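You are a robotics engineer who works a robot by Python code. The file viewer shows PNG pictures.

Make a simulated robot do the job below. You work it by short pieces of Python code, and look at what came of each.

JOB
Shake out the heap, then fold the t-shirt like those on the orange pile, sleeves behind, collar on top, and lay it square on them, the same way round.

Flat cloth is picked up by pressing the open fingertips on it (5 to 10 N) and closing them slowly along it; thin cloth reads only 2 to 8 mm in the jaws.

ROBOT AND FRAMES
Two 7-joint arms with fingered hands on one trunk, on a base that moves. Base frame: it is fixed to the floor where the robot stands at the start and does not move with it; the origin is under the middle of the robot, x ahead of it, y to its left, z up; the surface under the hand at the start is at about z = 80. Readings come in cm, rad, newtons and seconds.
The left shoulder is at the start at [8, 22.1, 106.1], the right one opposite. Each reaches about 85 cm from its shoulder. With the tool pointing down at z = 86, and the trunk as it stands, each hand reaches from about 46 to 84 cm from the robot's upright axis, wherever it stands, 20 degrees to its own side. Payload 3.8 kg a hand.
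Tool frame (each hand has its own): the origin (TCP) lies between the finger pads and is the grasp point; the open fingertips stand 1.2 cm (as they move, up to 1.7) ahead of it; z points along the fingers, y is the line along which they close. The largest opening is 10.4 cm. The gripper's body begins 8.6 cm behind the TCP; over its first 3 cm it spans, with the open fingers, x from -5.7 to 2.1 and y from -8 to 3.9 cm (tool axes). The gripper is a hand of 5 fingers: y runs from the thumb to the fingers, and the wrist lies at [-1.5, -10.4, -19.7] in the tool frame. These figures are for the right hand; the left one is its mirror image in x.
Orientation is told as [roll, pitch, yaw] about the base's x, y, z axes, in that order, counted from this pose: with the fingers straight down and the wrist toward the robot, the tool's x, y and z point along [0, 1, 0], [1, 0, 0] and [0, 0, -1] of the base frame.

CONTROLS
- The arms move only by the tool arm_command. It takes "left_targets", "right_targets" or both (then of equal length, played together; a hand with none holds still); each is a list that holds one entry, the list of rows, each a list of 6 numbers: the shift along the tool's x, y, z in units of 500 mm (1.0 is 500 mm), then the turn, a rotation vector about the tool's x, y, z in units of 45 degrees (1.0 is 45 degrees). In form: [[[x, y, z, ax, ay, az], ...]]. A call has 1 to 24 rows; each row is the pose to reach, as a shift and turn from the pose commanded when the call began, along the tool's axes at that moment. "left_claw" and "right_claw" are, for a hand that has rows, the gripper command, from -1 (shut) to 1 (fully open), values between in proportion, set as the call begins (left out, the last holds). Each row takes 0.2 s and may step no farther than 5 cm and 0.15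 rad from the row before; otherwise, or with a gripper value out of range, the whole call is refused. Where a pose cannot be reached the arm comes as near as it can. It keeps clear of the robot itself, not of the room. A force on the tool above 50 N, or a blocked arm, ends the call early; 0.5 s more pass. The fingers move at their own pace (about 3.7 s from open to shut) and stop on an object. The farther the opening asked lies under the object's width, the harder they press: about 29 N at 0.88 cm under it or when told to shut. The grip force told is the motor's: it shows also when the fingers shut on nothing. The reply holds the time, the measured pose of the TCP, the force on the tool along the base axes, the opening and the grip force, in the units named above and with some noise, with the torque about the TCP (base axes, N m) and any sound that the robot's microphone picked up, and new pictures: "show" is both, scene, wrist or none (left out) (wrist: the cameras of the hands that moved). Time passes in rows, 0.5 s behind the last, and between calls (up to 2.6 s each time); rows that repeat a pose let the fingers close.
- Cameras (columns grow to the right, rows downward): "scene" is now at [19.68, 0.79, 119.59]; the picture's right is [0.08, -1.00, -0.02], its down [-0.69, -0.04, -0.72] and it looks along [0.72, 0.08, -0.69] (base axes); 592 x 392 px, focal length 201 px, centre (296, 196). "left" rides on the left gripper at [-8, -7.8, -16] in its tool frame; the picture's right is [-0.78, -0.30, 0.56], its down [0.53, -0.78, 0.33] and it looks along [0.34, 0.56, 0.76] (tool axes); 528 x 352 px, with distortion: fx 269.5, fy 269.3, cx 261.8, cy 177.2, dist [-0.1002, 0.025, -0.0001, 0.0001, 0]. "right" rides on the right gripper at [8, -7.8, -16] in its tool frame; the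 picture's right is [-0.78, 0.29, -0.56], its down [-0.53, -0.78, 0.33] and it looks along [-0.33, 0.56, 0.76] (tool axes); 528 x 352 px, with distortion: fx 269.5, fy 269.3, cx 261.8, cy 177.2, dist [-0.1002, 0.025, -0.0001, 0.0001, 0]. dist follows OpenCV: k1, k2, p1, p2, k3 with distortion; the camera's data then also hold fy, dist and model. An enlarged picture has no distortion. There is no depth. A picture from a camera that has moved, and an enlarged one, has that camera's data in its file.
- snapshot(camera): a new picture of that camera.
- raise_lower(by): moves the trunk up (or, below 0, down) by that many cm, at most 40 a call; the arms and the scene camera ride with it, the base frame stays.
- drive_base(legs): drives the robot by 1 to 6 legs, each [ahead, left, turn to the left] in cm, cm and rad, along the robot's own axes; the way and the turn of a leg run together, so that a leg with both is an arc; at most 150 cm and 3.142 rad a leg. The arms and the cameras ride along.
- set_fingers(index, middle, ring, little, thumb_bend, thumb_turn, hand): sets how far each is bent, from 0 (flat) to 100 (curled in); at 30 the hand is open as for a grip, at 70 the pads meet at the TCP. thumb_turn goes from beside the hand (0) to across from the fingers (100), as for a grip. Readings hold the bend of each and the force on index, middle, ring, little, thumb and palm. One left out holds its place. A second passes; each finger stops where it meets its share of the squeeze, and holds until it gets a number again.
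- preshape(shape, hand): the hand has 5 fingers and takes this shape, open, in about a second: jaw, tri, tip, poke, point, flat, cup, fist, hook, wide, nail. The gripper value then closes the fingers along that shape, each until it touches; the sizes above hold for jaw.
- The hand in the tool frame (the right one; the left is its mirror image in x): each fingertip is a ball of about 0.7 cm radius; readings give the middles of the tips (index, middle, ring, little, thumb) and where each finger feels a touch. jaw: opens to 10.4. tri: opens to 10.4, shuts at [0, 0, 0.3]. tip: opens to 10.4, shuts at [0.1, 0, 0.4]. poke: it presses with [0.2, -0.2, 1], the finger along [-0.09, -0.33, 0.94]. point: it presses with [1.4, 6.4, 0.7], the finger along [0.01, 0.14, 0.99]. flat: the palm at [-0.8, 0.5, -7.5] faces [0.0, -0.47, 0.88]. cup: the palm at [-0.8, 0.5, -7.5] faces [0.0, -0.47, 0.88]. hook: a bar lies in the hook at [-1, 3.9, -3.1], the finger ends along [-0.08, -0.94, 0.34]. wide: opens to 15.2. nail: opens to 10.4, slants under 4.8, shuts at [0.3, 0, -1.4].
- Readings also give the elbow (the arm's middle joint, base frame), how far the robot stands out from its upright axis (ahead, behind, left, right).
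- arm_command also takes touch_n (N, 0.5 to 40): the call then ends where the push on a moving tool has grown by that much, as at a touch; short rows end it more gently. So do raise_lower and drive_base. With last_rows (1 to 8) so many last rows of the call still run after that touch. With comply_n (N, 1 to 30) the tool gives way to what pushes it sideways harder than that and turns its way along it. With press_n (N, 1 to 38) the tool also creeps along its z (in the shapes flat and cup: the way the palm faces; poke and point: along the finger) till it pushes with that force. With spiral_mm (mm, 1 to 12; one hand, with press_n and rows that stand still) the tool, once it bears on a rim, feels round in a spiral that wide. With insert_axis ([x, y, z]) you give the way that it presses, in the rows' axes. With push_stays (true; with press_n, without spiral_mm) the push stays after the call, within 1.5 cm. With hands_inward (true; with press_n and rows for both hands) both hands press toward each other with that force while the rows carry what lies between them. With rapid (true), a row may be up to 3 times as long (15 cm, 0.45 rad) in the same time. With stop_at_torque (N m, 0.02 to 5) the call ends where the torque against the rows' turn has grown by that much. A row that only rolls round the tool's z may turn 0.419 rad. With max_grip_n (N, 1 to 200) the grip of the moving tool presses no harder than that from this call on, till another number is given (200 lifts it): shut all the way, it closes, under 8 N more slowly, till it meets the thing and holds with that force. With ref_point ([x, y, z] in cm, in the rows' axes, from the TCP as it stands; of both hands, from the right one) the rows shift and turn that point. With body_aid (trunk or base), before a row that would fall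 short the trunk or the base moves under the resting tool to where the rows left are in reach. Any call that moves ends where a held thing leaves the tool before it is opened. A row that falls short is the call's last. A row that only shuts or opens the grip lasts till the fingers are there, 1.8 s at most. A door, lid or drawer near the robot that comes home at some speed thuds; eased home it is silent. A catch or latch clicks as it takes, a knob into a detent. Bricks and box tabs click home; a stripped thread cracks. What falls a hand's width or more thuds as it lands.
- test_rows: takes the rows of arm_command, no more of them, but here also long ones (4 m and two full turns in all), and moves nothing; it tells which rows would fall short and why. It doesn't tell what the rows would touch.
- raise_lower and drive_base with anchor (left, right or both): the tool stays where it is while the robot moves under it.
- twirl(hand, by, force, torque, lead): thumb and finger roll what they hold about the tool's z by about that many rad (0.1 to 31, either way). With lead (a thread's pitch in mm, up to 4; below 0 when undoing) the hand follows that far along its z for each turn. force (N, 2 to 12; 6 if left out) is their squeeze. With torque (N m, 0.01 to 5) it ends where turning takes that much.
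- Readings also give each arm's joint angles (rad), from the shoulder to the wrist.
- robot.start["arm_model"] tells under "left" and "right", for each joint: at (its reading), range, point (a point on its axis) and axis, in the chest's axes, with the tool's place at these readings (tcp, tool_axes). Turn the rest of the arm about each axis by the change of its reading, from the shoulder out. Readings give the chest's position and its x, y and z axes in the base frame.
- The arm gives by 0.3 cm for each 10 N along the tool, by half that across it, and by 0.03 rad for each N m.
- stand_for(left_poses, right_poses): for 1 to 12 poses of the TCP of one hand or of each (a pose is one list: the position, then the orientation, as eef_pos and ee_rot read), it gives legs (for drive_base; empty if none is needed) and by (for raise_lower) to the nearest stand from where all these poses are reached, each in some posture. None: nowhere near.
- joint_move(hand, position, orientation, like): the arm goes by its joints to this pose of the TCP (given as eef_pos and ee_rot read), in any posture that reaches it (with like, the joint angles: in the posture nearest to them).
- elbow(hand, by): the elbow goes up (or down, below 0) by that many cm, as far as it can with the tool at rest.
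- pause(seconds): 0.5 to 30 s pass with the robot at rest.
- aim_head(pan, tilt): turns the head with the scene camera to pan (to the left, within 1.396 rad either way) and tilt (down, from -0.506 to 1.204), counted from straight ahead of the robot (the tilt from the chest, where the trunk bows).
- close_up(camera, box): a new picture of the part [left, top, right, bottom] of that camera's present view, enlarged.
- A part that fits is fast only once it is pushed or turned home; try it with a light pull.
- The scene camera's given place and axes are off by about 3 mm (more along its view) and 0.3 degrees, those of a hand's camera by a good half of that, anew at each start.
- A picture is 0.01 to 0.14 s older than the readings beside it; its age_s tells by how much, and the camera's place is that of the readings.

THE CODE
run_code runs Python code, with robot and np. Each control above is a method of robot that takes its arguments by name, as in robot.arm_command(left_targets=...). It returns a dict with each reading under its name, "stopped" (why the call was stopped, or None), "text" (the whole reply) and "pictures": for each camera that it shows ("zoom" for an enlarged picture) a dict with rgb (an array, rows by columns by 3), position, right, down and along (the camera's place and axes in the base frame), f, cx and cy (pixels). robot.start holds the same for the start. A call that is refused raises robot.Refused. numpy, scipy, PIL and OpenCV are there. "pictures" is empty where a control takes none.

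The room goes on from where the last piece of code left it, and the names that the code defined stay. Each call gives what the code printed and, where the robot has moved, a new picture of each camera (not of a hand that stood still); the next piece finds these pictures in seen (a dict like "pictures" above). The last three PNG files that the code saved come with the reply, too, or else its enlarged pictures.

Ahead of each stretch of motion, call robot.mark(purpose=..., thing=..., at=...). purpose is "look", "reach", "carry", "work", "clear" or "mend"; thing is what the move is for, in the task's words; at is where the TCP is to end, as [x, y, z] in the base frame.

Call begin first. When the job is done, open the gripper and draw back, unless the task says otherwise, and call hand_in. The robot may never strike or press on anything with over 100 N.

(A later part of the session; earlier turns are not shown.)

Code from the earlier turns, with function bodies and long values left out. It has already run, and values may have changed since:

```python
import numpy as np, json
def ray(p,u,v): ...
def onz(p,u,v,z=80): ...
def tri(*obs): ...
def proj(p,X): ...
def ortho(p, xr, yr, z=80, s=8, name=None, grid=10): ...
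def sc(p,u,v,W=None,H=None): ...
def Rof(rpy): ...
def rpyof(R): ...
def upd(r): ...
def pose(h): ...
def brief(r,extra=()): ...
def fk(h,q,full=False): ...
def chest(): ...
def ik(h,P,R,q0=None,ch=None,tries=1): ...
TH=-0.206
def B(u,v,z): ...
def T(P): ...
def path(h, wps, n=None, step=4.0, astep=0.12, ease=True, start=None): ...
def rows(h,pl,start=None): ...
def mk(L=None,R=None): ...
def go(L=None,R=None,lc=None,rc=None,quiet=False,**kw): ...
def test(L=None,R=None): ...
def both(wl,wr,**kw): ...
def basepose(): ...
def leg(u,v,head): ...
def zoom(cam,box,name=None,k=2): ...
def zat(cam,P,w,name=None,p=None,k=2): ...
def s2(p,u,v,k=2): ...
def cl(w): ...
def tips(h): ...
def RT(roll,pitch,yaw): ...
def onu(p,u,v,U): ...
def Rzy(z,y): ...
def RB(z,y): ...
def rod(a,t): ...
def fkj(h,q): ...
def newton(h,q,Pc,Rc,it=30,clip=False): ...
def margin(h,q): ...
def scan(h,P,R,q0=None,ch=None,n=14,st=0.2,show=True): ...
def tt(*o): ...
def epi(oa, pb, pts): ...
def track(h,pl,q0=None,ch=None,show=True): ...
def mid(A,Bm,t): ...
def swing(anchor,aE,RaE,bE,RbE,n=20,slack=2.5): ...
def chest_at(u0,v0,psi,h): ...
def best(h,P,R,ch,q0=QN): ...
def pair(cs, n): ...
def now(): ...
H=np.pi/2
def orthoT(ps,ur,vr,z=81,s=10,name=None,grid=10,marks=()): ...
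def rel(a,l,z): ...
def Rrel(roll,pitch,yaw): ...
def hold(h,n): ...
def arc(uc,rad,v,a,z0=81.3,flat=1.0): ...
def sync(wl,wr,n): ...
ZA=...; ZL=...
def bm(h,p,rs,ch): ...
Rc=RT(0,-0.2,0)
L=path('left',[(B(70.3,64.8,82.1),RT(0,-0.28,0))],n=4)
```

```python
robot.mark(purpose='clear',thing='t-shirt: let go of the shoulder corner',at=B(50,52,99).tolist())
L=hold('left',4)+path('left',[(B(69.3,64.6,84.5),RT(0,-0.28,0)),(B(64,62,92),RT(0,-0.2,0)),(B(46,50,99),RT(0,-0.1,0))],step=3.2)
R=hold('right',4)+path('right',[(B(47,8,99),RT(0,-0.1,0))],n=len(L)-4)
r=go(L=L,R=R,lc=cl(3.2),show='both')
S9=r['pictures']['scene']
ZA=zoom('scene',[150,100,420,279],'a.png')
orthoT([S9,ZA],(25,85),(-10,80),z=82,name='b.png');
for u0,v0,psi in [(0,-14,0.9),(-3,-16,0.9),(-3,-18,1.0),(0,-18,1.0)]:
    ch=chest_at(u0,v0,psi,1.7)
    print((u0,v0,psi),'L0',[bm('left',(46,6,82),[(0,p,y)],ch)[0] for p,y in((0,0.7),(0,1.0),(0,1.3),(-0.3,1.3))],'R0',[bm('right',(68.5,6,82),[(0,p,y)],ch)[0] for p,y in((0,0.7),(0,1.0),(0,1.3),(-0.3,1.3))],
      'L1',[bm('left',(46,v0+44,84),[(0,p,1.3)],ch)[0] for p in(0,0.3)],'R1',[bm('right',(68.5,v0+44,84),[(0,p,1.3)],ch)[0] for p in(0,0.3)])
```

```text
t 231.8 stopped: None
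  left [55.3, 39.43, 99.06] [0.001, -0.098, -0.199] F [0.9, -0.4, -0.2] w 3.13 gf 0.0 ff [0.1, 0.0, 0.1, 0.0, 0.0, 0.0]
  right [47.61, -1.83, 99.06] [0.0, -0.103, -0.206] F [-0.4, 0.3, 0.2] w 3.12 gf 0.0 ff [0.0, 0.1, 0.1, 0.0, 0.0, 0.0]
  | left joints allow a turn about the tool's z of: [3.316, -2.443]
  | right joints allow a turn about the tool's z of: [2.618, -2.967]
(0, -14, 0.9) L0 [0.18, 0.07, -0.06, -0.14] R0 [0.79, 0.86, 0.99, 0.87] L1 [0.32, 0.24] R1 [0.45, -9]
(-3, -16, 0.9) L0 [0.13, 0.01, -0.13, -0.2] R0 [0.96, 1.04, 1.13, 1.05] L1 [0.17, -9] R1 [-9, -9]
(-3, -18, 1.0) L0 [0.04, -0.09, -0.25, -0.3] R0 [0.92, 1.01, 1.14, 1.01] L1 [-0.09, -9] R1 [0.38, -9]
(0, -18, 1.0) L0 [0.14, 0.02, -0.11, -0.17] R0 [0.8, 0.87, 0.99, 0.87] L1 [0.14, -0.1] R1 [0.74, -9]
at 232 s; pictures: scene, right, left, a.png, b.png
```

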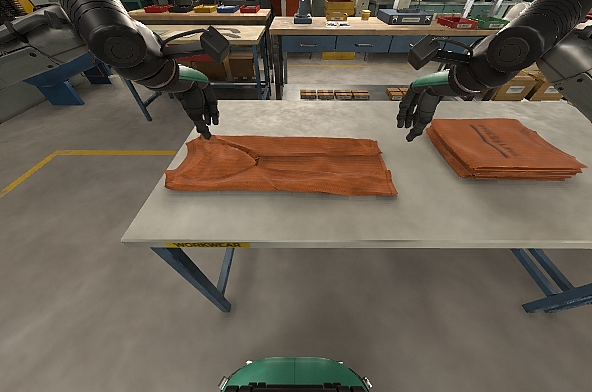

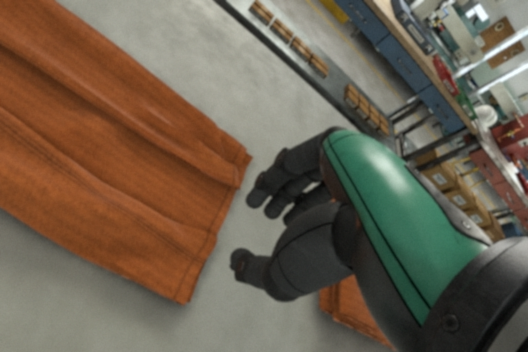

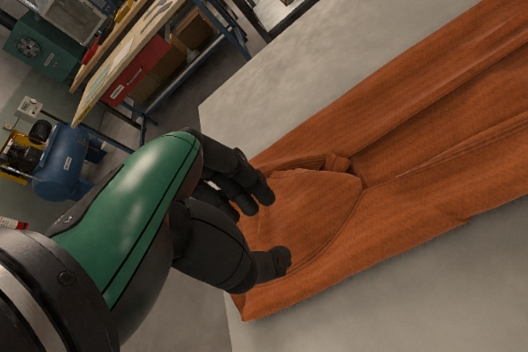

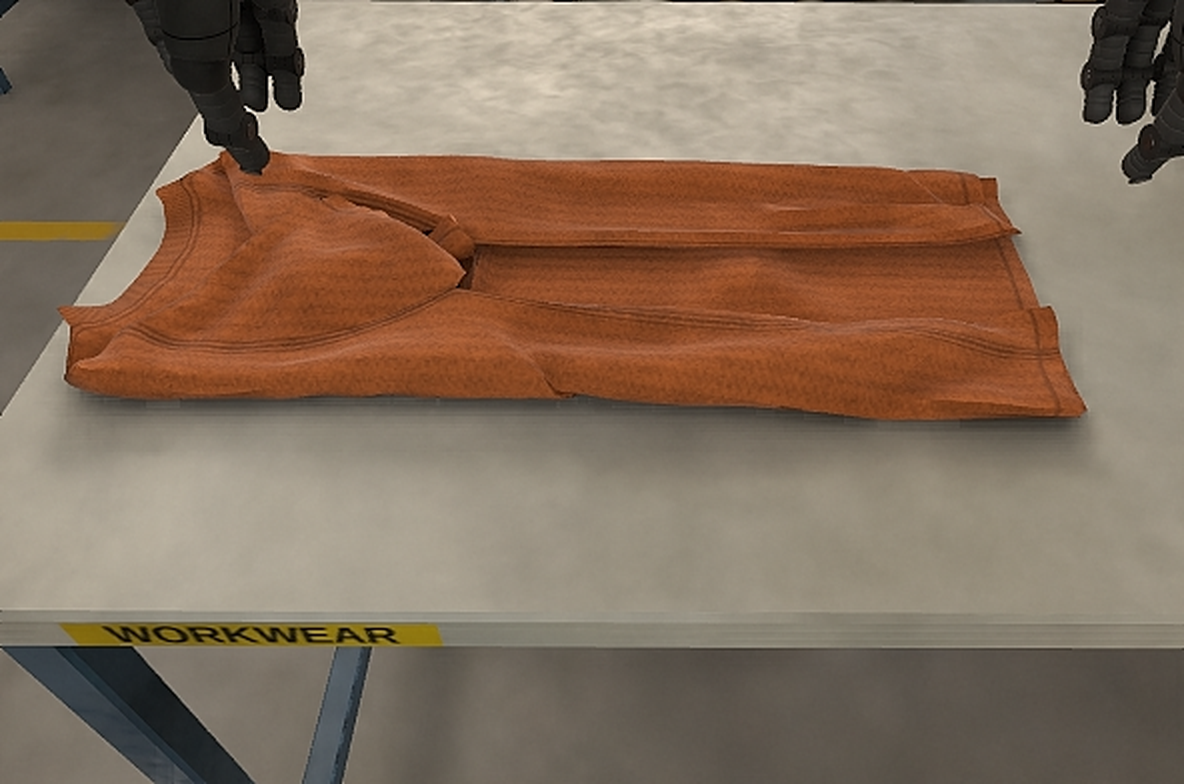

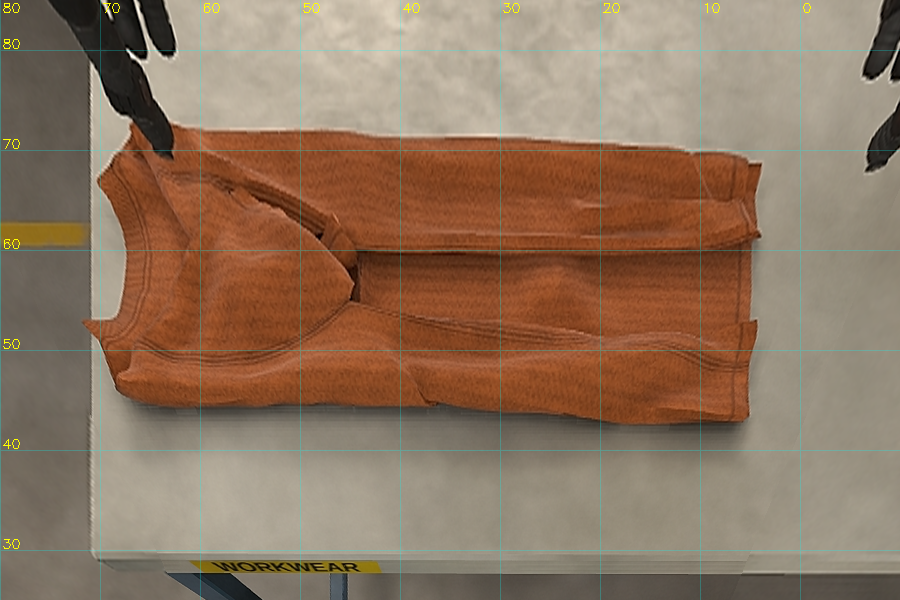

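```python
robot.mark(purpose='reach',thing='t-shirt: hem corners',at=B(57,6,82).tolist())
r=upd(robot.drive_base(legs=[leg(0,-16,TH+0.72)]));print(r['stopped'],T([*basepose()[:2],0]),basepose()[2]-TH)
r=upd(robot.aim_head(pan=-0.15,tilt=0.62));S11=r['pictures']['scene']
ZH=zat('scene',B(57,8,81),200,'c.png')
RLh=RT(0,0,1.0);RRh=RT(0,0,1.35)
L,R=both([(B(43,14,92),RT(0,-0.03,0.9)),(B(45.5,5.6,86),RLh)],[(B(66,5,92),RT(0,-0.03,1.1)),(B(68,5.4,86),RRh)],step=3.0)
t=test(L=L,R=R)
if 'fall short' not in t['text']:
    r=go(L=L,R=R,lc=cl(4.2),rc=cl(4.2),show='both')
    ZL=zoom('left',[190,160,430,320],'a.png');ZR=zoom('right',[110,160,350,320],'b.png')
    print(r['left_joint angles'],r['right_joint angles'])
```

```text
None [ -0.07364251 -15.8297529    0.        ] 0.715
every row is in reach
left fingertips at the last pose, as now bent (base frame): [[47.7, -2.6, 85.6], [46.5, -1.4, 85.6], [45.4, -0.3, 86.0], [44.4, 1.0, 87.2], [44.0, -5.6, 85.7]]
right fingertips at the last pose, as now bent (base frame): [[68.0, -6.4, 85.6], [69.6, -7.0, 85.6], [71.2, -7.7, 85.9], [72.6, -8.2, 87.2], [66.7, -10.7, 85.7]]
t 239.8 stopped: None
  left [45.63, -3.87, 86.0] [0.002, 0.0, 0.794] F [0.5, 0.1, 0.0] w 4.08 gf 0.1 ff [0.1, 0.0, 0.0, 0.0, 0.1, 0.0]
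  right [67.65, -8.63, 85.98] [0.0, 0.0, 1.141] F [-0.6, 0.1, 0.6] w 4.22 gf 0.0 ff [0.0, 0.1, 0.1, 0.0, 0.0, 0.0]
  | left joints allow a turn about the tool's z of: [3.142, -0.873]
  | right joints allow a turn about the tool's z of: [2.618, -0.873]
[1.714, -0.058, -1.573, 1.555, 0.874, -1.766, 1.831] [1.234, 0.857, -0.771, 1.346, 1.349, -1.206, -0.353]
at 240 s; pictures: scene, right, left, c.png, a.png, b.png
```

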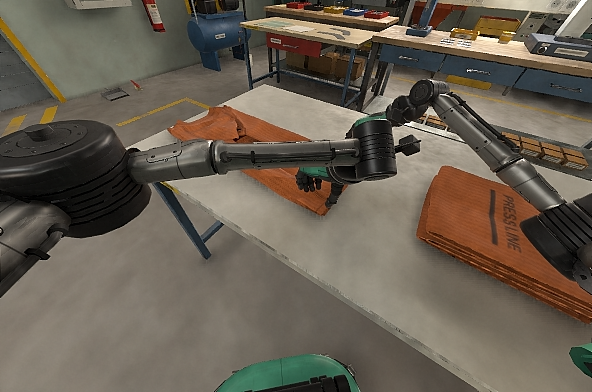

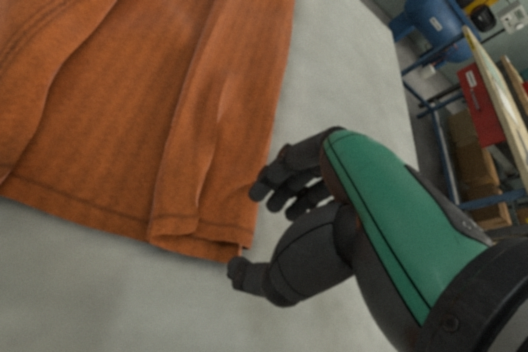

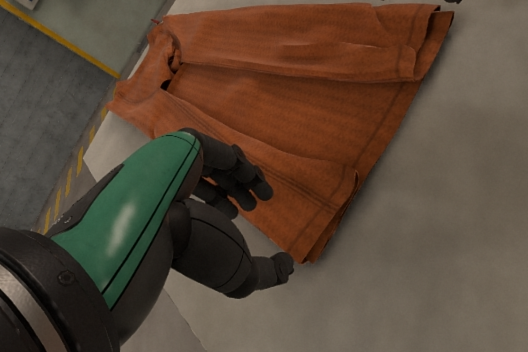

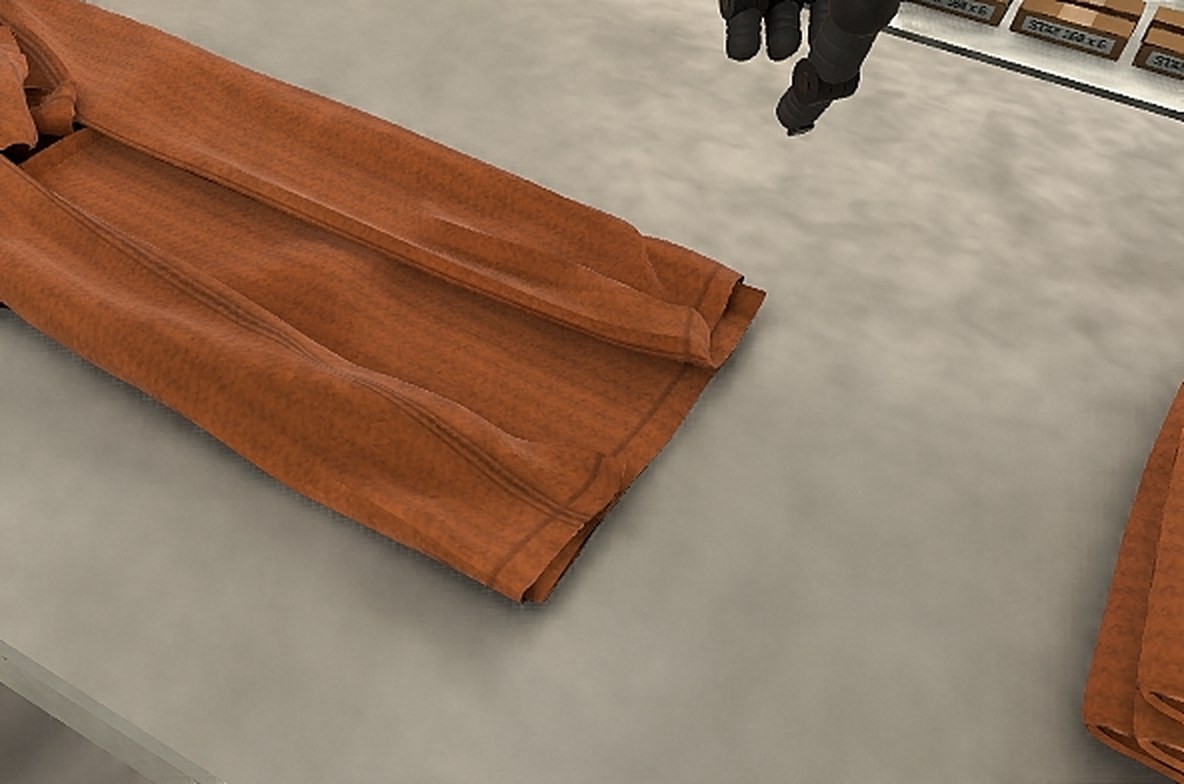

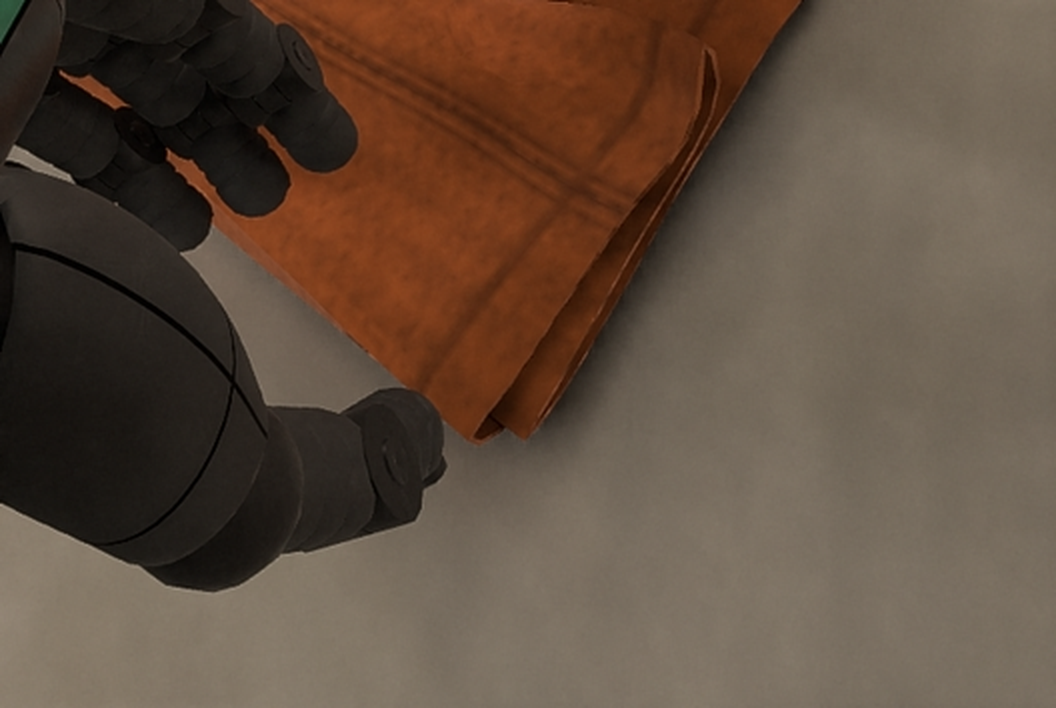

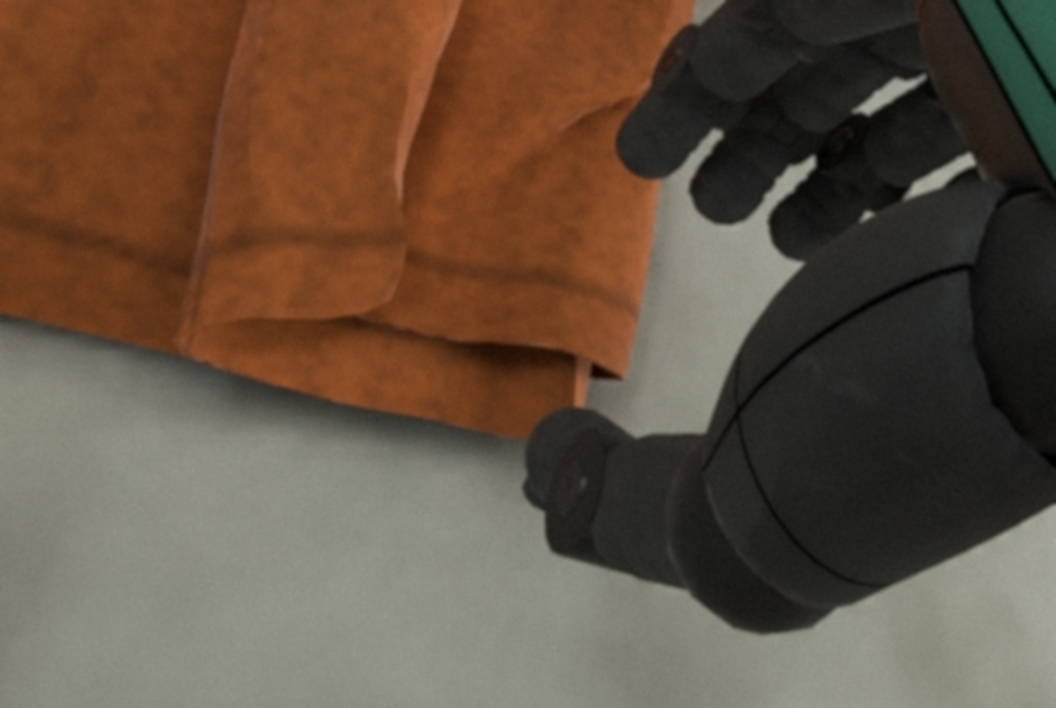

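```python
print('near outer',tt(s2(ZH,524,602),s2(ZL,478,443)),'inner',tt(s2(ZH,542,602),s2(ZL,525,438)))
print('far outer',tt(s2(ZH,744,278),s2(ZR,625,372)),'flap tip',tt(s2(ZH,716,368),s2(ZR,183,350)))
print('far inner',T(onz(*s2(ZH,766,293),81)).round(1),T(onz(*s2(ZR,520,437),81)).round(1))
print([T(x).round(1).tolist() for x in tips('left')]);print([T(x).round(1).tolist() for x in tips('right')])
```

```text
near outer ([43.8, 4.7, 80.7], [0.31, 0.31]) inner ([44.4, 4.0, 80.5], [0.36, 0.36])
far outer ([71.0, 5.3, 80.5], [0.01, 0.01]) flap tip ([61.9, 3.5, 81.4], [0.09, 0.09])
far inner [69.8  3.7 81. ] [68.5  3.3 81. ]
[[47.5, 7.6, 85.5], [46.1, 8.4, 85.6], [44.6, 9.4, 86.0], [43.5, 10.4, 87.2], [43.9, 3.1, 85.7]]
[[68.0, 8.2, 85.6], [69.7, 7.9, 85.5], [71.3, 7.5, 85.9], [72.8, 7.3, 87.2], [67.4, 2.6, 85.7]]
at 240 s; pictures: none, as the robot has not moved
```

```python
L,R=both([(B(45.7,5.7,81.5),RLh)],[(B(68.3,5.5,82.2),RRh)],step=1.4)
r=go(L=L,R=R,quiet=True)
r=go(L=hold('left',5),R=hold('right',5),press_n=5)
def slide(h,d,n=7,extra=2):
    P,Rr=pose(h);y=Rr[:,1].copy();y[2]=0;y/=np.linalg.norm(y)
    pl=path(h,[(P+d*y,Rr)],n=n,ease=False);return pl+[pl[-1]]*extra
r=go(L=slide('left',1.5),R=slide('right',1.6),lc=-1,rc=-1,press_n=5)
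robot.mark(purpose='work',thing='t-shirt: fold the hem up to the shoulders',at=B(58,65,85).tolist())
a=T(pose('left')[0]);b=T(pose('right')[0]);print(a,b)
L,R=both([(B(a[0],a[1]+2.5,88),RT(0,0,1.05))],[(B(b[0],b[1]+2.5,88.5),RRh)],step=1.8)
r=go(L=L,R=R,show='both')
ZL=zoom('left',[190,130,460,310],'a.png');ZR=zoom('right',[80,130,350,310],'b.png')
```

```text
t 242.2 stopped: None
  left [45.96, -3.74, 81.16] [0.0, -0.005, 0.794] F [0.5, 0.4, 4.3] w 4.12 gf 0.0 ff [0.1, 0.0, 0.1, 0.0, 0.0, 0.0]
  right [68.01, -8.52, 82.01] [-0.002, -0.009, 1.147] F [-0.3, -0.3, 5.6] w 4.15 gf 0.0 ff [0.0, 0.0, 0.0, 0.0, 0.1, 0.0]
  | left joints allow a turn about the tool's z of: [2.967, -0.873]
  | right joints allow a turn about the tool's z of: [2.443, -0.873]
t 244.5 stopped: None
  left [46.95, -2.71, 81.22] [0.0, -0.002, 0.794] F [1.0, -0.1, 4.3] w 0.0 gf 28.7 ff [0.0, 0.1, 0.1, 0.1, 0.0, 0.1]
  right [68.59, -7.23, 82.09] [-0.002, -0.002, 1.149] F [-0.5, -0.8, 5.0] w 0.0 gf 28.9 ff [0.0, 0.0, 0.1, 0.0, 0.1, 0.1]
  | left joints allow a turn about the tool's z of: [2.967, -0.873]
  | right joints allow a turn about the tool's z of: [2.443, -0.698]
[46.51165275  6.95073801 81.22      ] [68.61866512  6.95268271 82.09      ]
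t 246.2 stopped: None
  left [47.56, -0.21, 87.75] [-0.002, 0.0, 0.843] F [0.3, 0.1, -0.4] w 0.0 gf 29.1 ff [0.0, 0.0, 0.0, 0.0, 0.0, 0.0]
  right [69.15, -4.67, 88.22] [0.002, 0.0, 1.14] F [-0.6, 0.2, 0.1] w 0.0 gf 29.3 ff [0.0, 0.1, 0.0, 0.0, 0.0, 0.0]
  | left joints allow a turn about the tool's z of: [2.967, -0.873]
  | right joints allow a turn about the tool's z of: [2.269, -0.698]
at 246 s; pictures: scene, right, left, a.png, b.png
```

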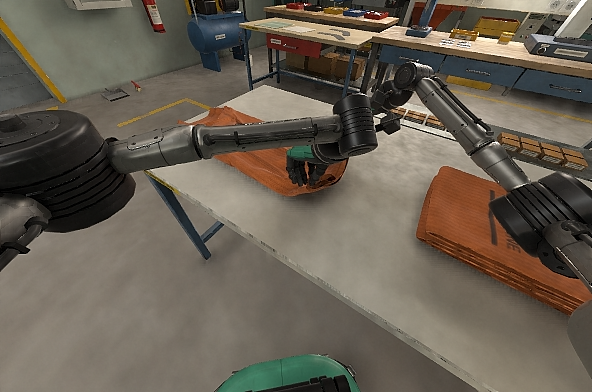

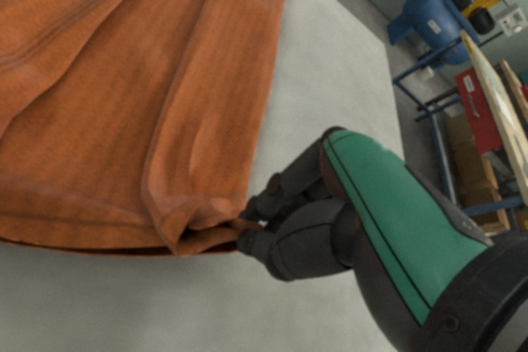

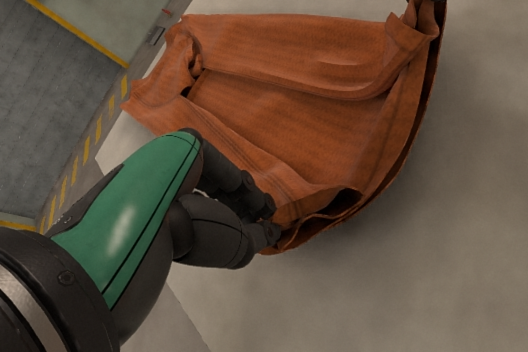

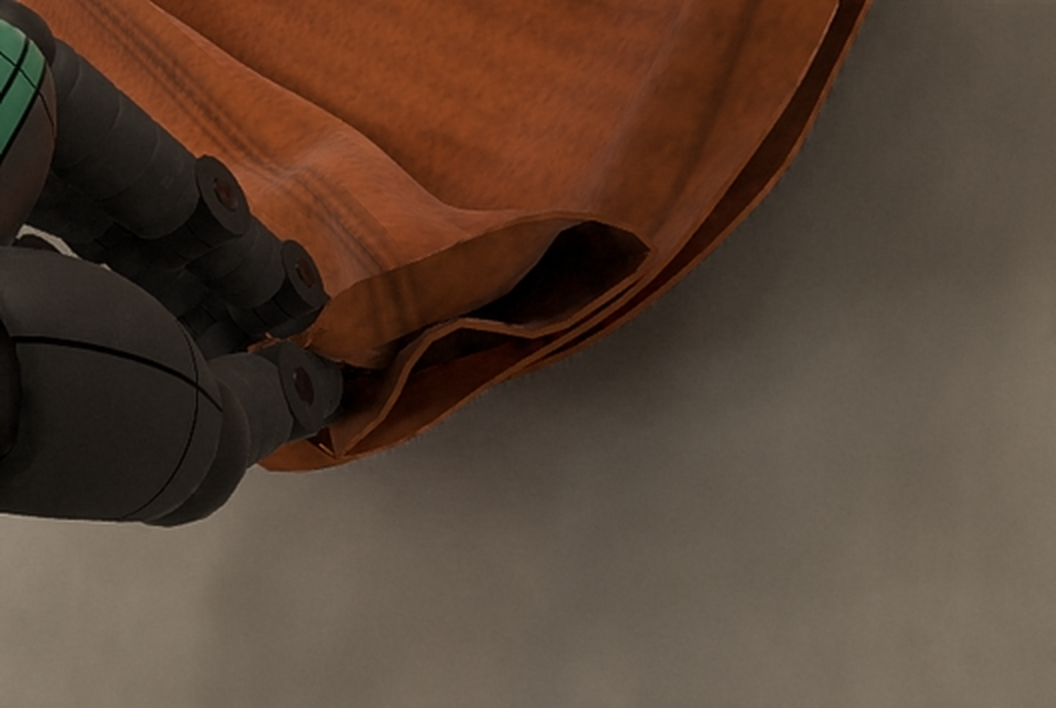

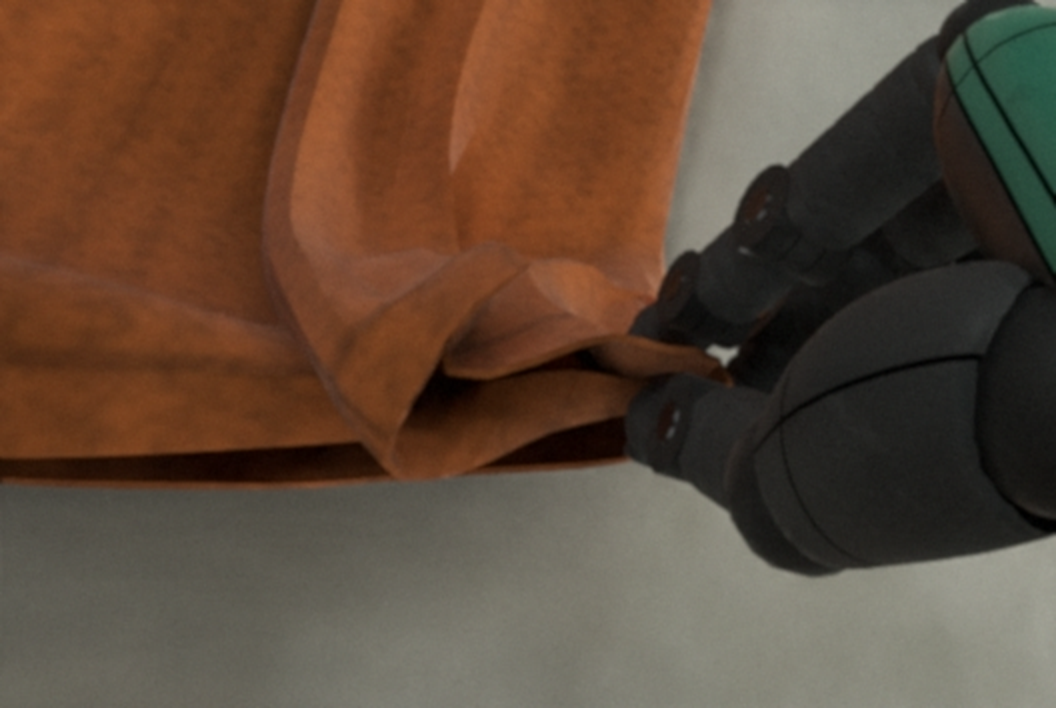

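```python
c=now();print(c[:5])
L,R=pair([c,(57.8,16,97,H,11.2,RT(0,0.05,1.15),RT(0,0.05,1.35)),(58,26,104,H,11.2,RT(0,0.05,1.2),RT(0,0.0,1.3))],11)
t=test(L=L,R=R)
if 'fall short' not in t['text']:
    r=go(L=L,R=R,show='both')
    ZA=zat('scene',B(57,25,90),260,'a.png')
```

```text
(np.float64(57.62028855566966), np.float64(9.54787786690655), np.float64(87.985), np.float64(1.5730846868928587), np.float64(11.02292724279717))
right hand would fall short: row 8, 9, 10, 11 (row 8: the arm is stretched; short by 1.3 cm and 0.0 rad; no clear posture reaches the last pose from here; it does with the base 10.0 cm ahead and 0.0 to the left; it does with the tool turned by [0.157, -0.506, 0.0] rad about the base axes; with body_aid the robot looks for a place from which the rows are in reach)
left fingertips at the last pose, as now bent (base frame): [[51.8, 15.9, 103.6], [50.4, 16.8, 103.6], [48.8, 17.4, 104.0], [47.6, 18.5, 105.2], [50.9, 15.6, 103.7]]
right fingertips at the last pose, as now bent (base frame): [[72.6, 12.0, 103.4], [74.3, 10.8, 103.6], [75.6, 10.0, 103.9], [77.0, 9.5, 105.1], [72.6, 10.4, 103.6]]
at 246 s; pictures: scene
```

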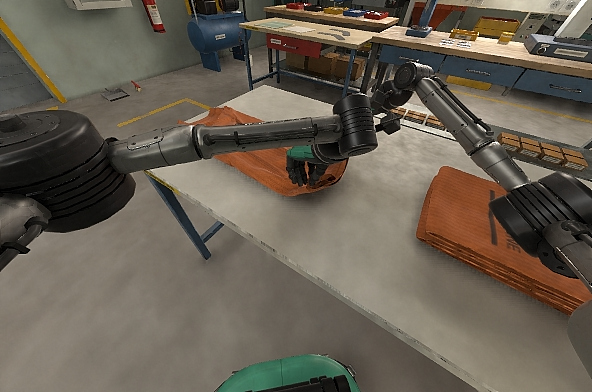

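```python
L,R=pair([c,(57.9,15,98.5,H,11.2,RT(0,0.05,1.15),RT(0,0.0,1.35))],7)
t=test(L=L,R=R)
if 'fall short' not in t['text']:
    r=go(L=L,R=R,quiet=True)
    b=T([*basepose()[:2],0])
    r=upd(robot.drive_base(legs=[leg(b[0]+0.5,b[1]+39,basepose()[2])]));brief(r)
    print(T([*basepose()[:2],0]),now()[:5])
    ZA=zat('scene',B(57,48,86),260,'a.png')
```

```text
every row is in reach
left fingertips at the last pose, as now bent (base frame): [[49.5, 5.1, 98.1], [48.1, 6.1, 98.1], [46.5, 6.8, 98.5], [45.4, 7.9, 99.7], [48.5, 4.8, 98.2]]
right fingertips at the last pose, as now bent (base frame): [[70.3, 1.2, 97.9], [72.0, 0.1, 98.1], [73.3, -0.6, 98.4], [74.8, -1.1, 99.6], [70.3, -0.4, 98.1]]
t 251.2 stopped: None
  left [56.97, 43.28, 98.45] [-0.002, 0.052, 0.946] F [0.2, 0.4, -0.1] w 0.0 gf 29.0 ff [0.0, 0.0, 0.0, 0.0, 0.0, 0.0]
  right [78.96, 38.71, 98.38] [-0.002, 0.007, 1.143] F [-0.4, 0.3, -0.6] w 0.0 gf 29.1 ff [0.1, 0.1, 0.1, 0.1, 0.1, 0.1]
[-0.03774917 23.30501824  0.        ] (np.float64(58.142642956164195), np.float64(54.030216731677186), np.float64(98.41499999999999), np.float64(1.571891302797114), np.float64(11.229926535823818))
at 252 s; pictures: scene, right, left, a.png
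```

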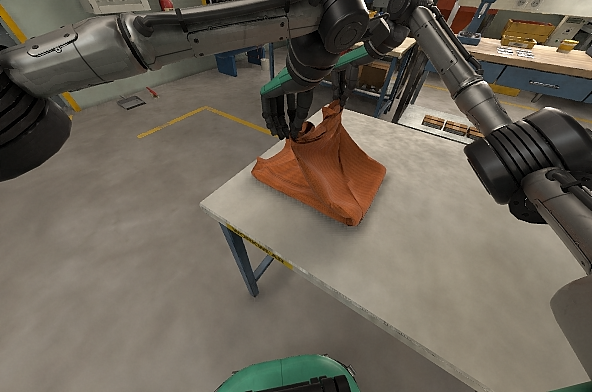

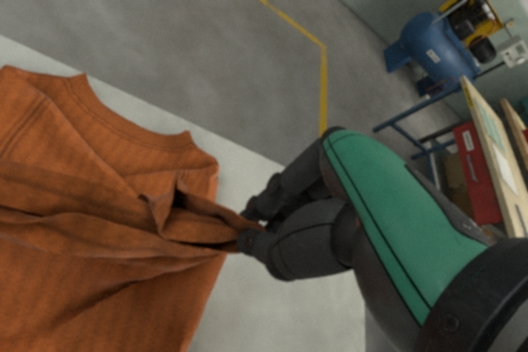

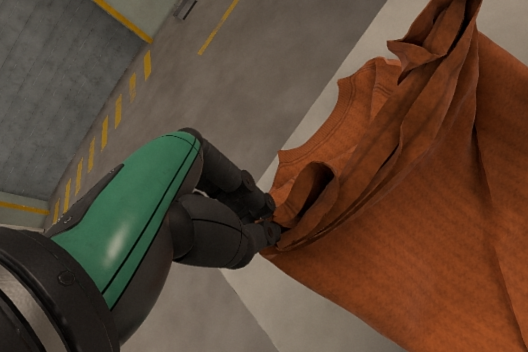

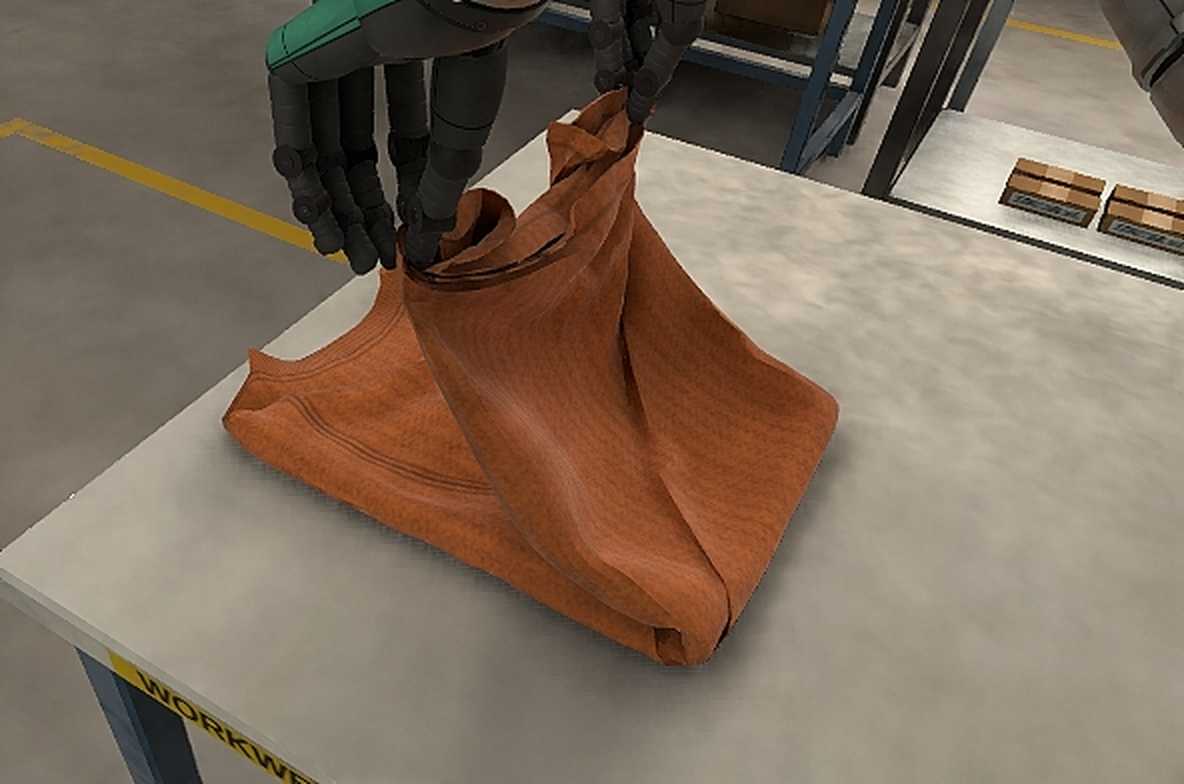

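```python
SR=r['pictures']['right'];SL=r['pictures']['left']
orthoT([r['pictures']['scene'],ZA],(30,85),(20,80),z=81.5,s=14,name='a.png')
print('near sh corner',tt(s2(ZA,223,422),(SR,2,66)),'near tip',tt(s2(ZA,250,349),(SR,85,73)),'far tip',tt((SL,338,81),(SR,188,130)))
print('far corner',tt((SL,377,59),(SR,217,160)))
for q in[(838,410),(790,520),(740,615),(700,665)]:print(T(onz(*s2(ZA,*q),82)).round(1))
zoom('right',[0,40,330,260],'b.png');
```

```text
Traceback (most recent call last):
  File "code83", line 2, in <module>
    SR=r['pictures']['right'];SL=r['pictures']['left']
       ~~~~~~~~~~~~~^^^^^^^^^
KeyError: 'right'
at 252 s; pictures: none, as the robot has not moved
```

```python
SR=robot.snapshot(camera='right')['pictures']['right'];SL=robot.snapshot(camera='left')['pictures']['left']
orthoT([r['pictures']['scene'],ZA],(30,85),(20,80),z=81.5,s=14,name='a.png')
print('near sh corner',tt(s2(ZA,223,422),(SR,2,66)),'near tip',tt(s2(ZA,250,349),(SR,85,73)),'far tip',tt((SL,338,81),(SR,188,130)))
print('far corner',tt((SL,377,59),(SR,217,160)))
for q in[(838,410),(790,520),(740,615),(700,665)]:print(T(onz(*s2(ZA,*q),82)).round(1))
zoom('right',[0,40,330,260],'b.png');
```

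```text
near sh corner ([44.8, 67.2, 83.2], [0.07, 0.07]) near tip ([51.7, 70.9, 83.0], [0.15, 0.15]) far tip ([66.0, 69.5, 81.9], [0.72, 0.72])
far corner ([71.0, 66.3, 82.2], [1.02, 1.02])
[70.1 35.3 82. ]
[58.2 34.8 82. ]
[49.6 34.8 82. ]
[45.3 35.4 82. ]
at 252 s; pictures: a.png, b.png
```

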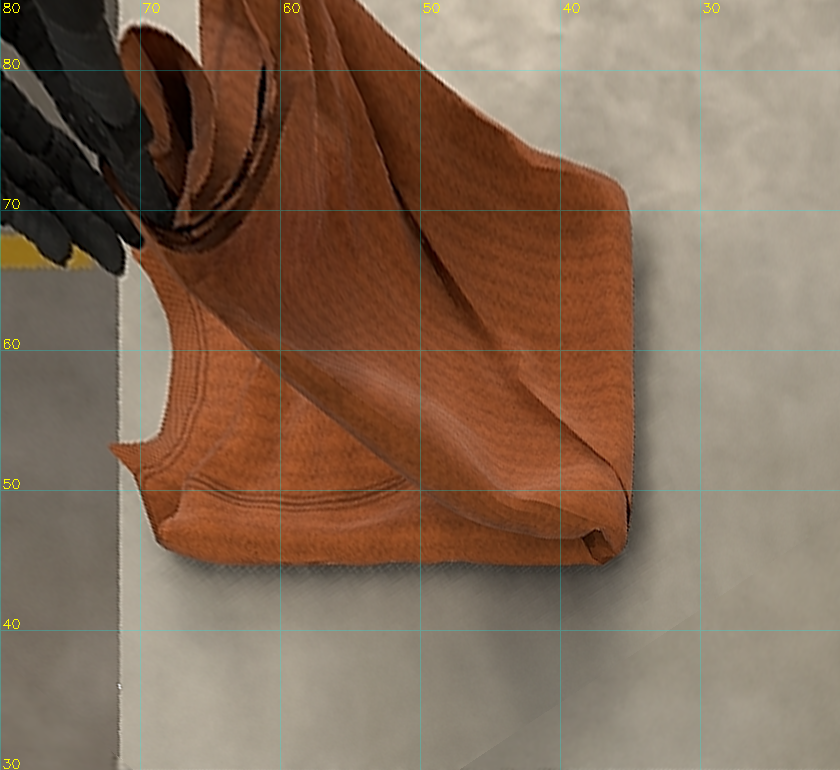

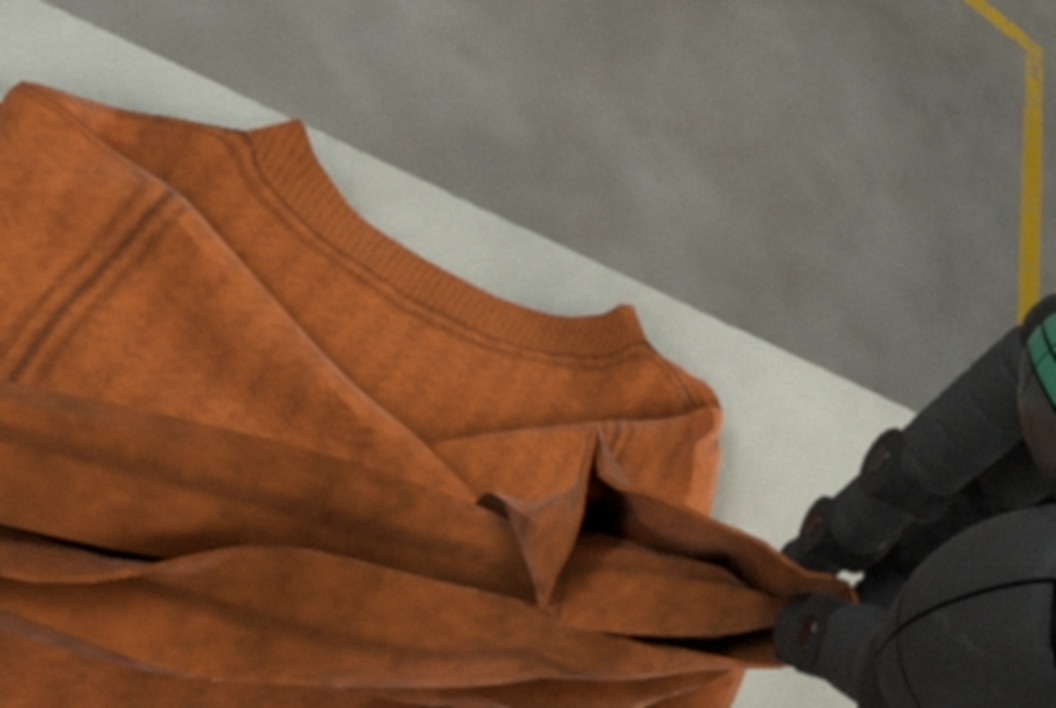

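```python
wl=[(B(46,61,92),RT(0,0.1,1.25)),(B(45.4,64.6,85.5),RT(0,0.25,1.3))]
wr=[(B(69.9,60,92),RT(-0.1,0.0,1.3)),(B(70.2,63.4,85.8),RT(-0.15,0.05,1.3))]
L,R=sync(wl,wr,10)
t=test(L=L,R=R)
if 'fall short' not in t['text']:
    r=go(L=L,R=R,show='both')
    ZA=zat('scene',B(57,52,83),220,'a.png')
    orthoT([r['pictures']['scene'],ZA],(30,85),(20,80),z=82.5,s=14,name='b.png')
```

```text
right hand would fall short: row 9, 10 (row 9: the arm is stretched; short by 1.0 cm and 0.017 rad; the last pose is in reach with the trunk moved by -5.0 cm; with body_aid the robot looks for a place from which the rows are in reach)
left fingertips at the last pose, as now bent (base frame): [[58.3, 53.8, 85.1], [56.7, 54.6, 85.1], [55.1, 55.1, 85.6], [54.0, 56.2, 86.7], [57.4, 53.4, 85.4]]
right fingertips at the last pose, as now bent (base frame): [[81.3, 48.2, 85.3], [82.9, 47.1, 85.8], [84.1, 46.3, 86.3], [85.4, 46.0, 87.7], [81.2, 46.7, 85.7]]
at 252 s; pictures: scene
```

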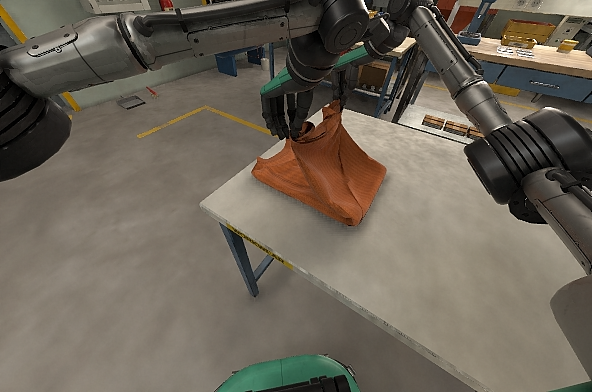

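```python
L,R=sync([(B(45.8,59.5,93),RT(0,0.1,1.2))],[(B(70.0,58.5,93),RT(-0.1,-0.05,1.3))],5)
t=test(L=L,R=R)
if 'fall short' not in t['text']:
    r=go(L=L,R=R,quiet=True)
    r=upd(robot.drive_base(legs=[leg(2,36,TH+0.8)],anchor='both'));brief(r)
    L,R=sync([(B(45.4,64.6,85.5),RT(0,0.3,1.35))],[(B(70.2,63.6,85.8),RT(-0.15,0.3,1.4))],7)
    t=test(L=L,R=R)
    if 'fall short' not in t['text']:
        r=go(L=L,R=R,show='both')
        ZA=zat('scene',B(57,52,83),220,'a.png')
        orthoT([r['pictures']['scene'],ZA],(30,85),(20,80),z=82.5,s=14,name='b.png')
```

```text
every row is in reach
left fingertips at the last pose, as now bent (base frame): [[57.6, 48.7, 92.7], [56.2, 49.7, 92.7], [54.6, 50.3, 93.1], [53.5, 51.4, 94.3], [56.7, 48.4, 92.8]]
right fingertips at the last pose, as now bent (base frame): [[80.0, 43.5, 92.6], [81.7, 42.3, 92.9], [82.9, 41.5, 93.4], [84.2, 41.0, 94.7], [80.0, 41.9, 92.7]]
t 256.6 stopped: None
  left [56.84, 48.58, 93.13] [0.003, 0.096, 0.996] F [0.5, -0.2, 0.4] w 0.0 gf 29.2 ff [0.0, 0.0, 0.0, 0.0, 0.1, 0.0]
  right [80.26, 42.6, 93.12] [-0.1, -0.052, 1.091] F [-1.0, 0.3, -0.1] w 0.0 gf 29.4 ff [0.0, 0.0, 0.0, 0.0, 0.0, 0.0]
every row is in reach
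left fingertips at the last pose, as now bent (base frame): [[58.4, 54.0, 85.0], [56.8, 54.7, 85.0], [55.2, 55.1, 85.5], [54.0, 56.3, 86.6], [57.5, 53.6, 85.3]]
right fingertips at the last pose, as now bent (base frame): [[81.3, 48.4, 85.1], [83.0, 47.5, 85.6], [84.4, 47.0, 86.2], [85.8, 47.1, 87.5], [81.4, 46.9, 85.8]]
t 258.4 stopped: None
  left [57.72, 53.99, 85.41] [-0.003, 0.302, 1.139] F [0.4, -0.8, 0.5] w 0.0 gf 28.5 ff [0.1, 0.0, 0.1, 0.0, 0.0, 0.1]
  right [81.76, 47.96, 85.81] [-0.149, 0.302, 1.197] F [-1.3, -0.4, 0.1] w 0.0 gf 29.0 ff [0.0, 0.1, 0.0, 0.1, 0.0, 0.1]
  | left joints allow a turn about the tool's z of: [2.793, -0.873]
  | right joints allow a turn about the tool's z of: [2.094, -0.524]
at 259 s; pictures: scene, right, left, a.png, b.png
```

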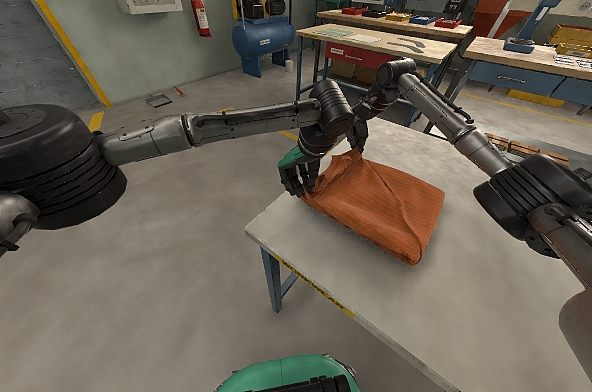

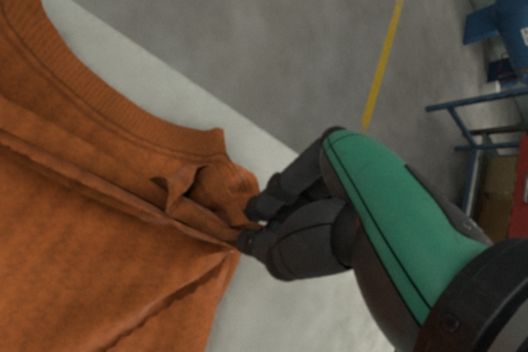

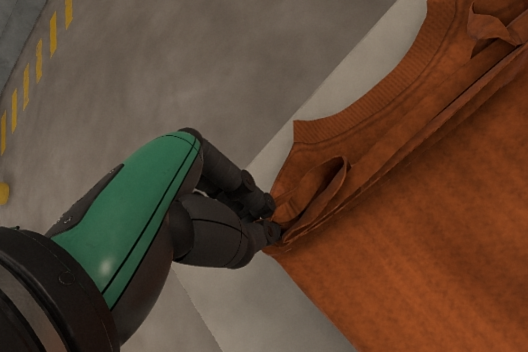

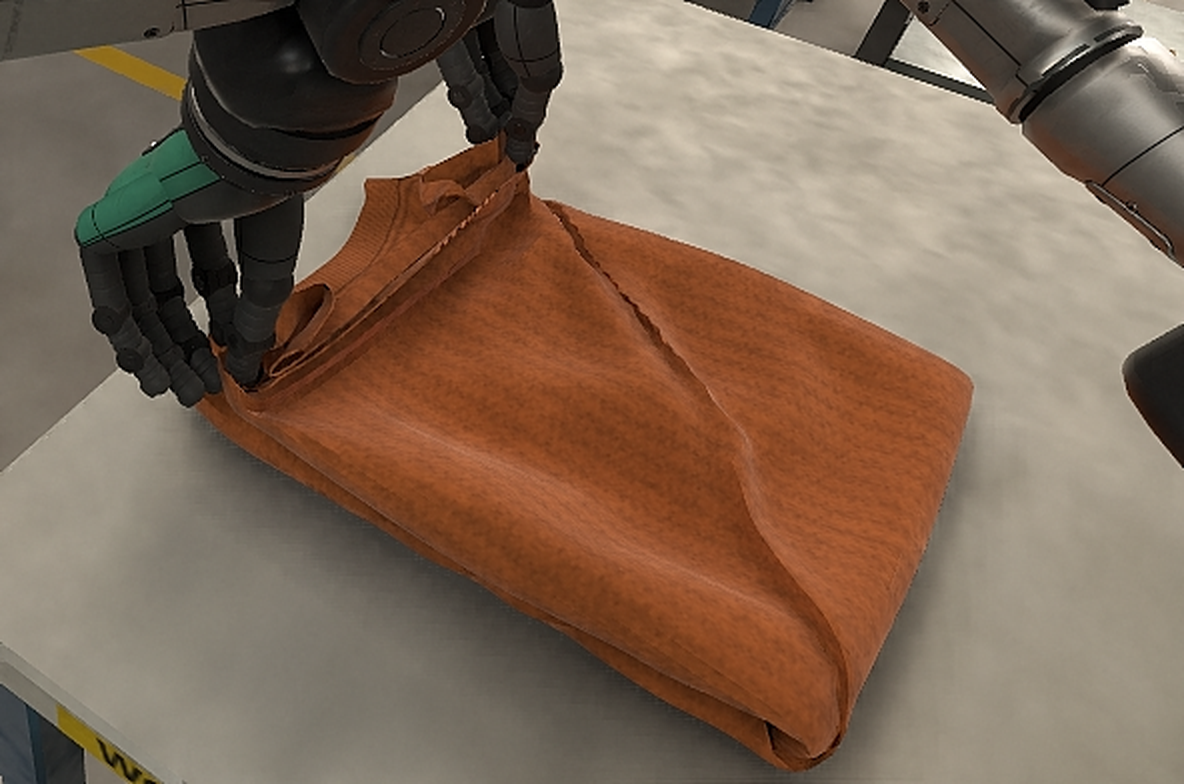

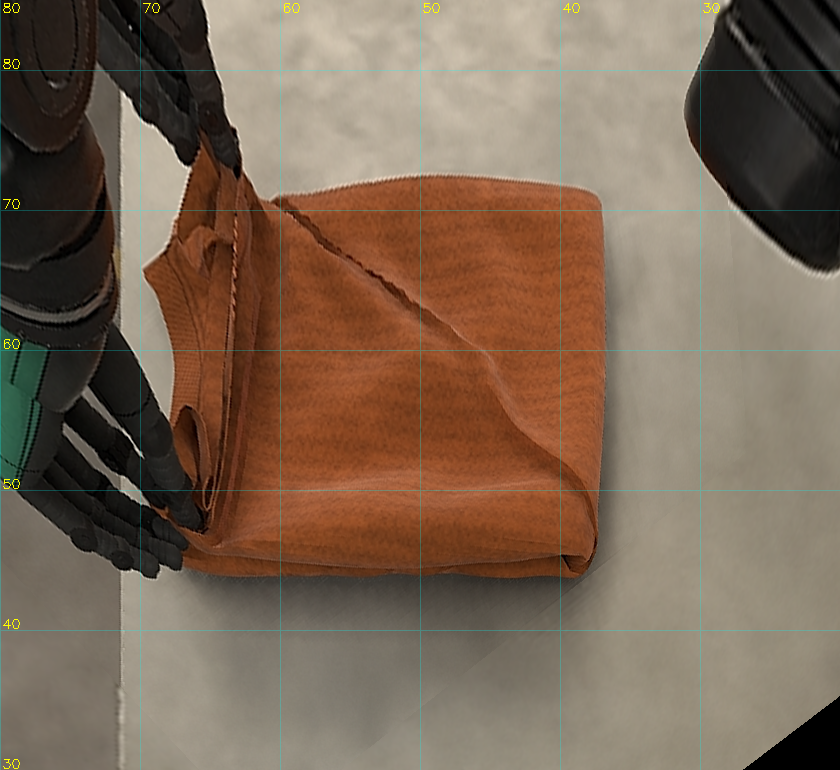

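```python
robot.mark(purpose='clear',thing='t-shirt: let go of the hem',at=B(58,60,90).tolist())
RLp=RT(0,0,1.3);RRp=RT(0,0,1.4)
wl=[(B(45.6,65.5,85.0),RT(0,0.15,1.35)),(B(46,68.5,85.0),RT(0,0.1,1.35)),(B(46.3,69,88.5),RT(0,0.05,1.3)),(B(46.8,59,90),RLp)]
wr=[(B(70.1,64.5,85.6),RT(-0.1,0.15,1.4)),(B(69.8,67.5,85.6),RT(-0.1,0.1,1.4)),(B(69.5,68,89),RT(-0.05,0.03,1.4)),(B(69,58.5,90.5),RRp)]
L,R=sync(wl,wr,14);L=hold('left',4)+L;R=hold('right',4)+R
t=test(L=L,R=R)
if 'fall short' not in t['text']:
    r=go(L=L,R=R,lc=cl(3),rc=cl(3),show='both')
    ZA=zat('scene',B(57,55,83),200,'a.png')
    ZL=zoom('left',[220,90,528,296],'b.png');ZR=zoom('right',[0,60,330,280],'c.png')
```

```text
every row is in reach
left fingertips at the last pose, as now bent (base frame): [[58.6, 48.3, 89.6], [57.1, 49.0, 89.7], [55.4, 49.4, 90.1], [54.1, 50.3, 91.3], [57.7, 47.8, 89.9]]
right fingertips at the last pose, as now bent (base frame): [[79.0, 43.8, 89.9], [80.7, 42.6, 90.3], [82.1, 42.1, 90.5], [83.5, 41.7, 91.7], [79.1, 42.2, 90.1]]
t 263.3 stopped: None
  left [57.9, 48.05, 90.03] [0.0, 0.0, 1.097] F [0.6, 0.0, 0.1] w 3.05 gf 0.0 ff [0.1, 0.0, 0.0, 0.1, 0.0, 0.0]
  right [79.48, 43.12, 90.44] [-0.007, 0.0, 1.189] F [-0.8, 0.5, -0.1] w 3.24 gf 0.0 ff [0.1, 0.1, 0.0, 0.0, 0.1, 0.0]
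  | left joints allow a turn about the tool's z of: [3.142, -0.524]
  | right joints allow a turn about the tool's z of: [2.793, -1.047]
at 263 s; pictures: scene, right, left, a.png, b.png, c.png
```

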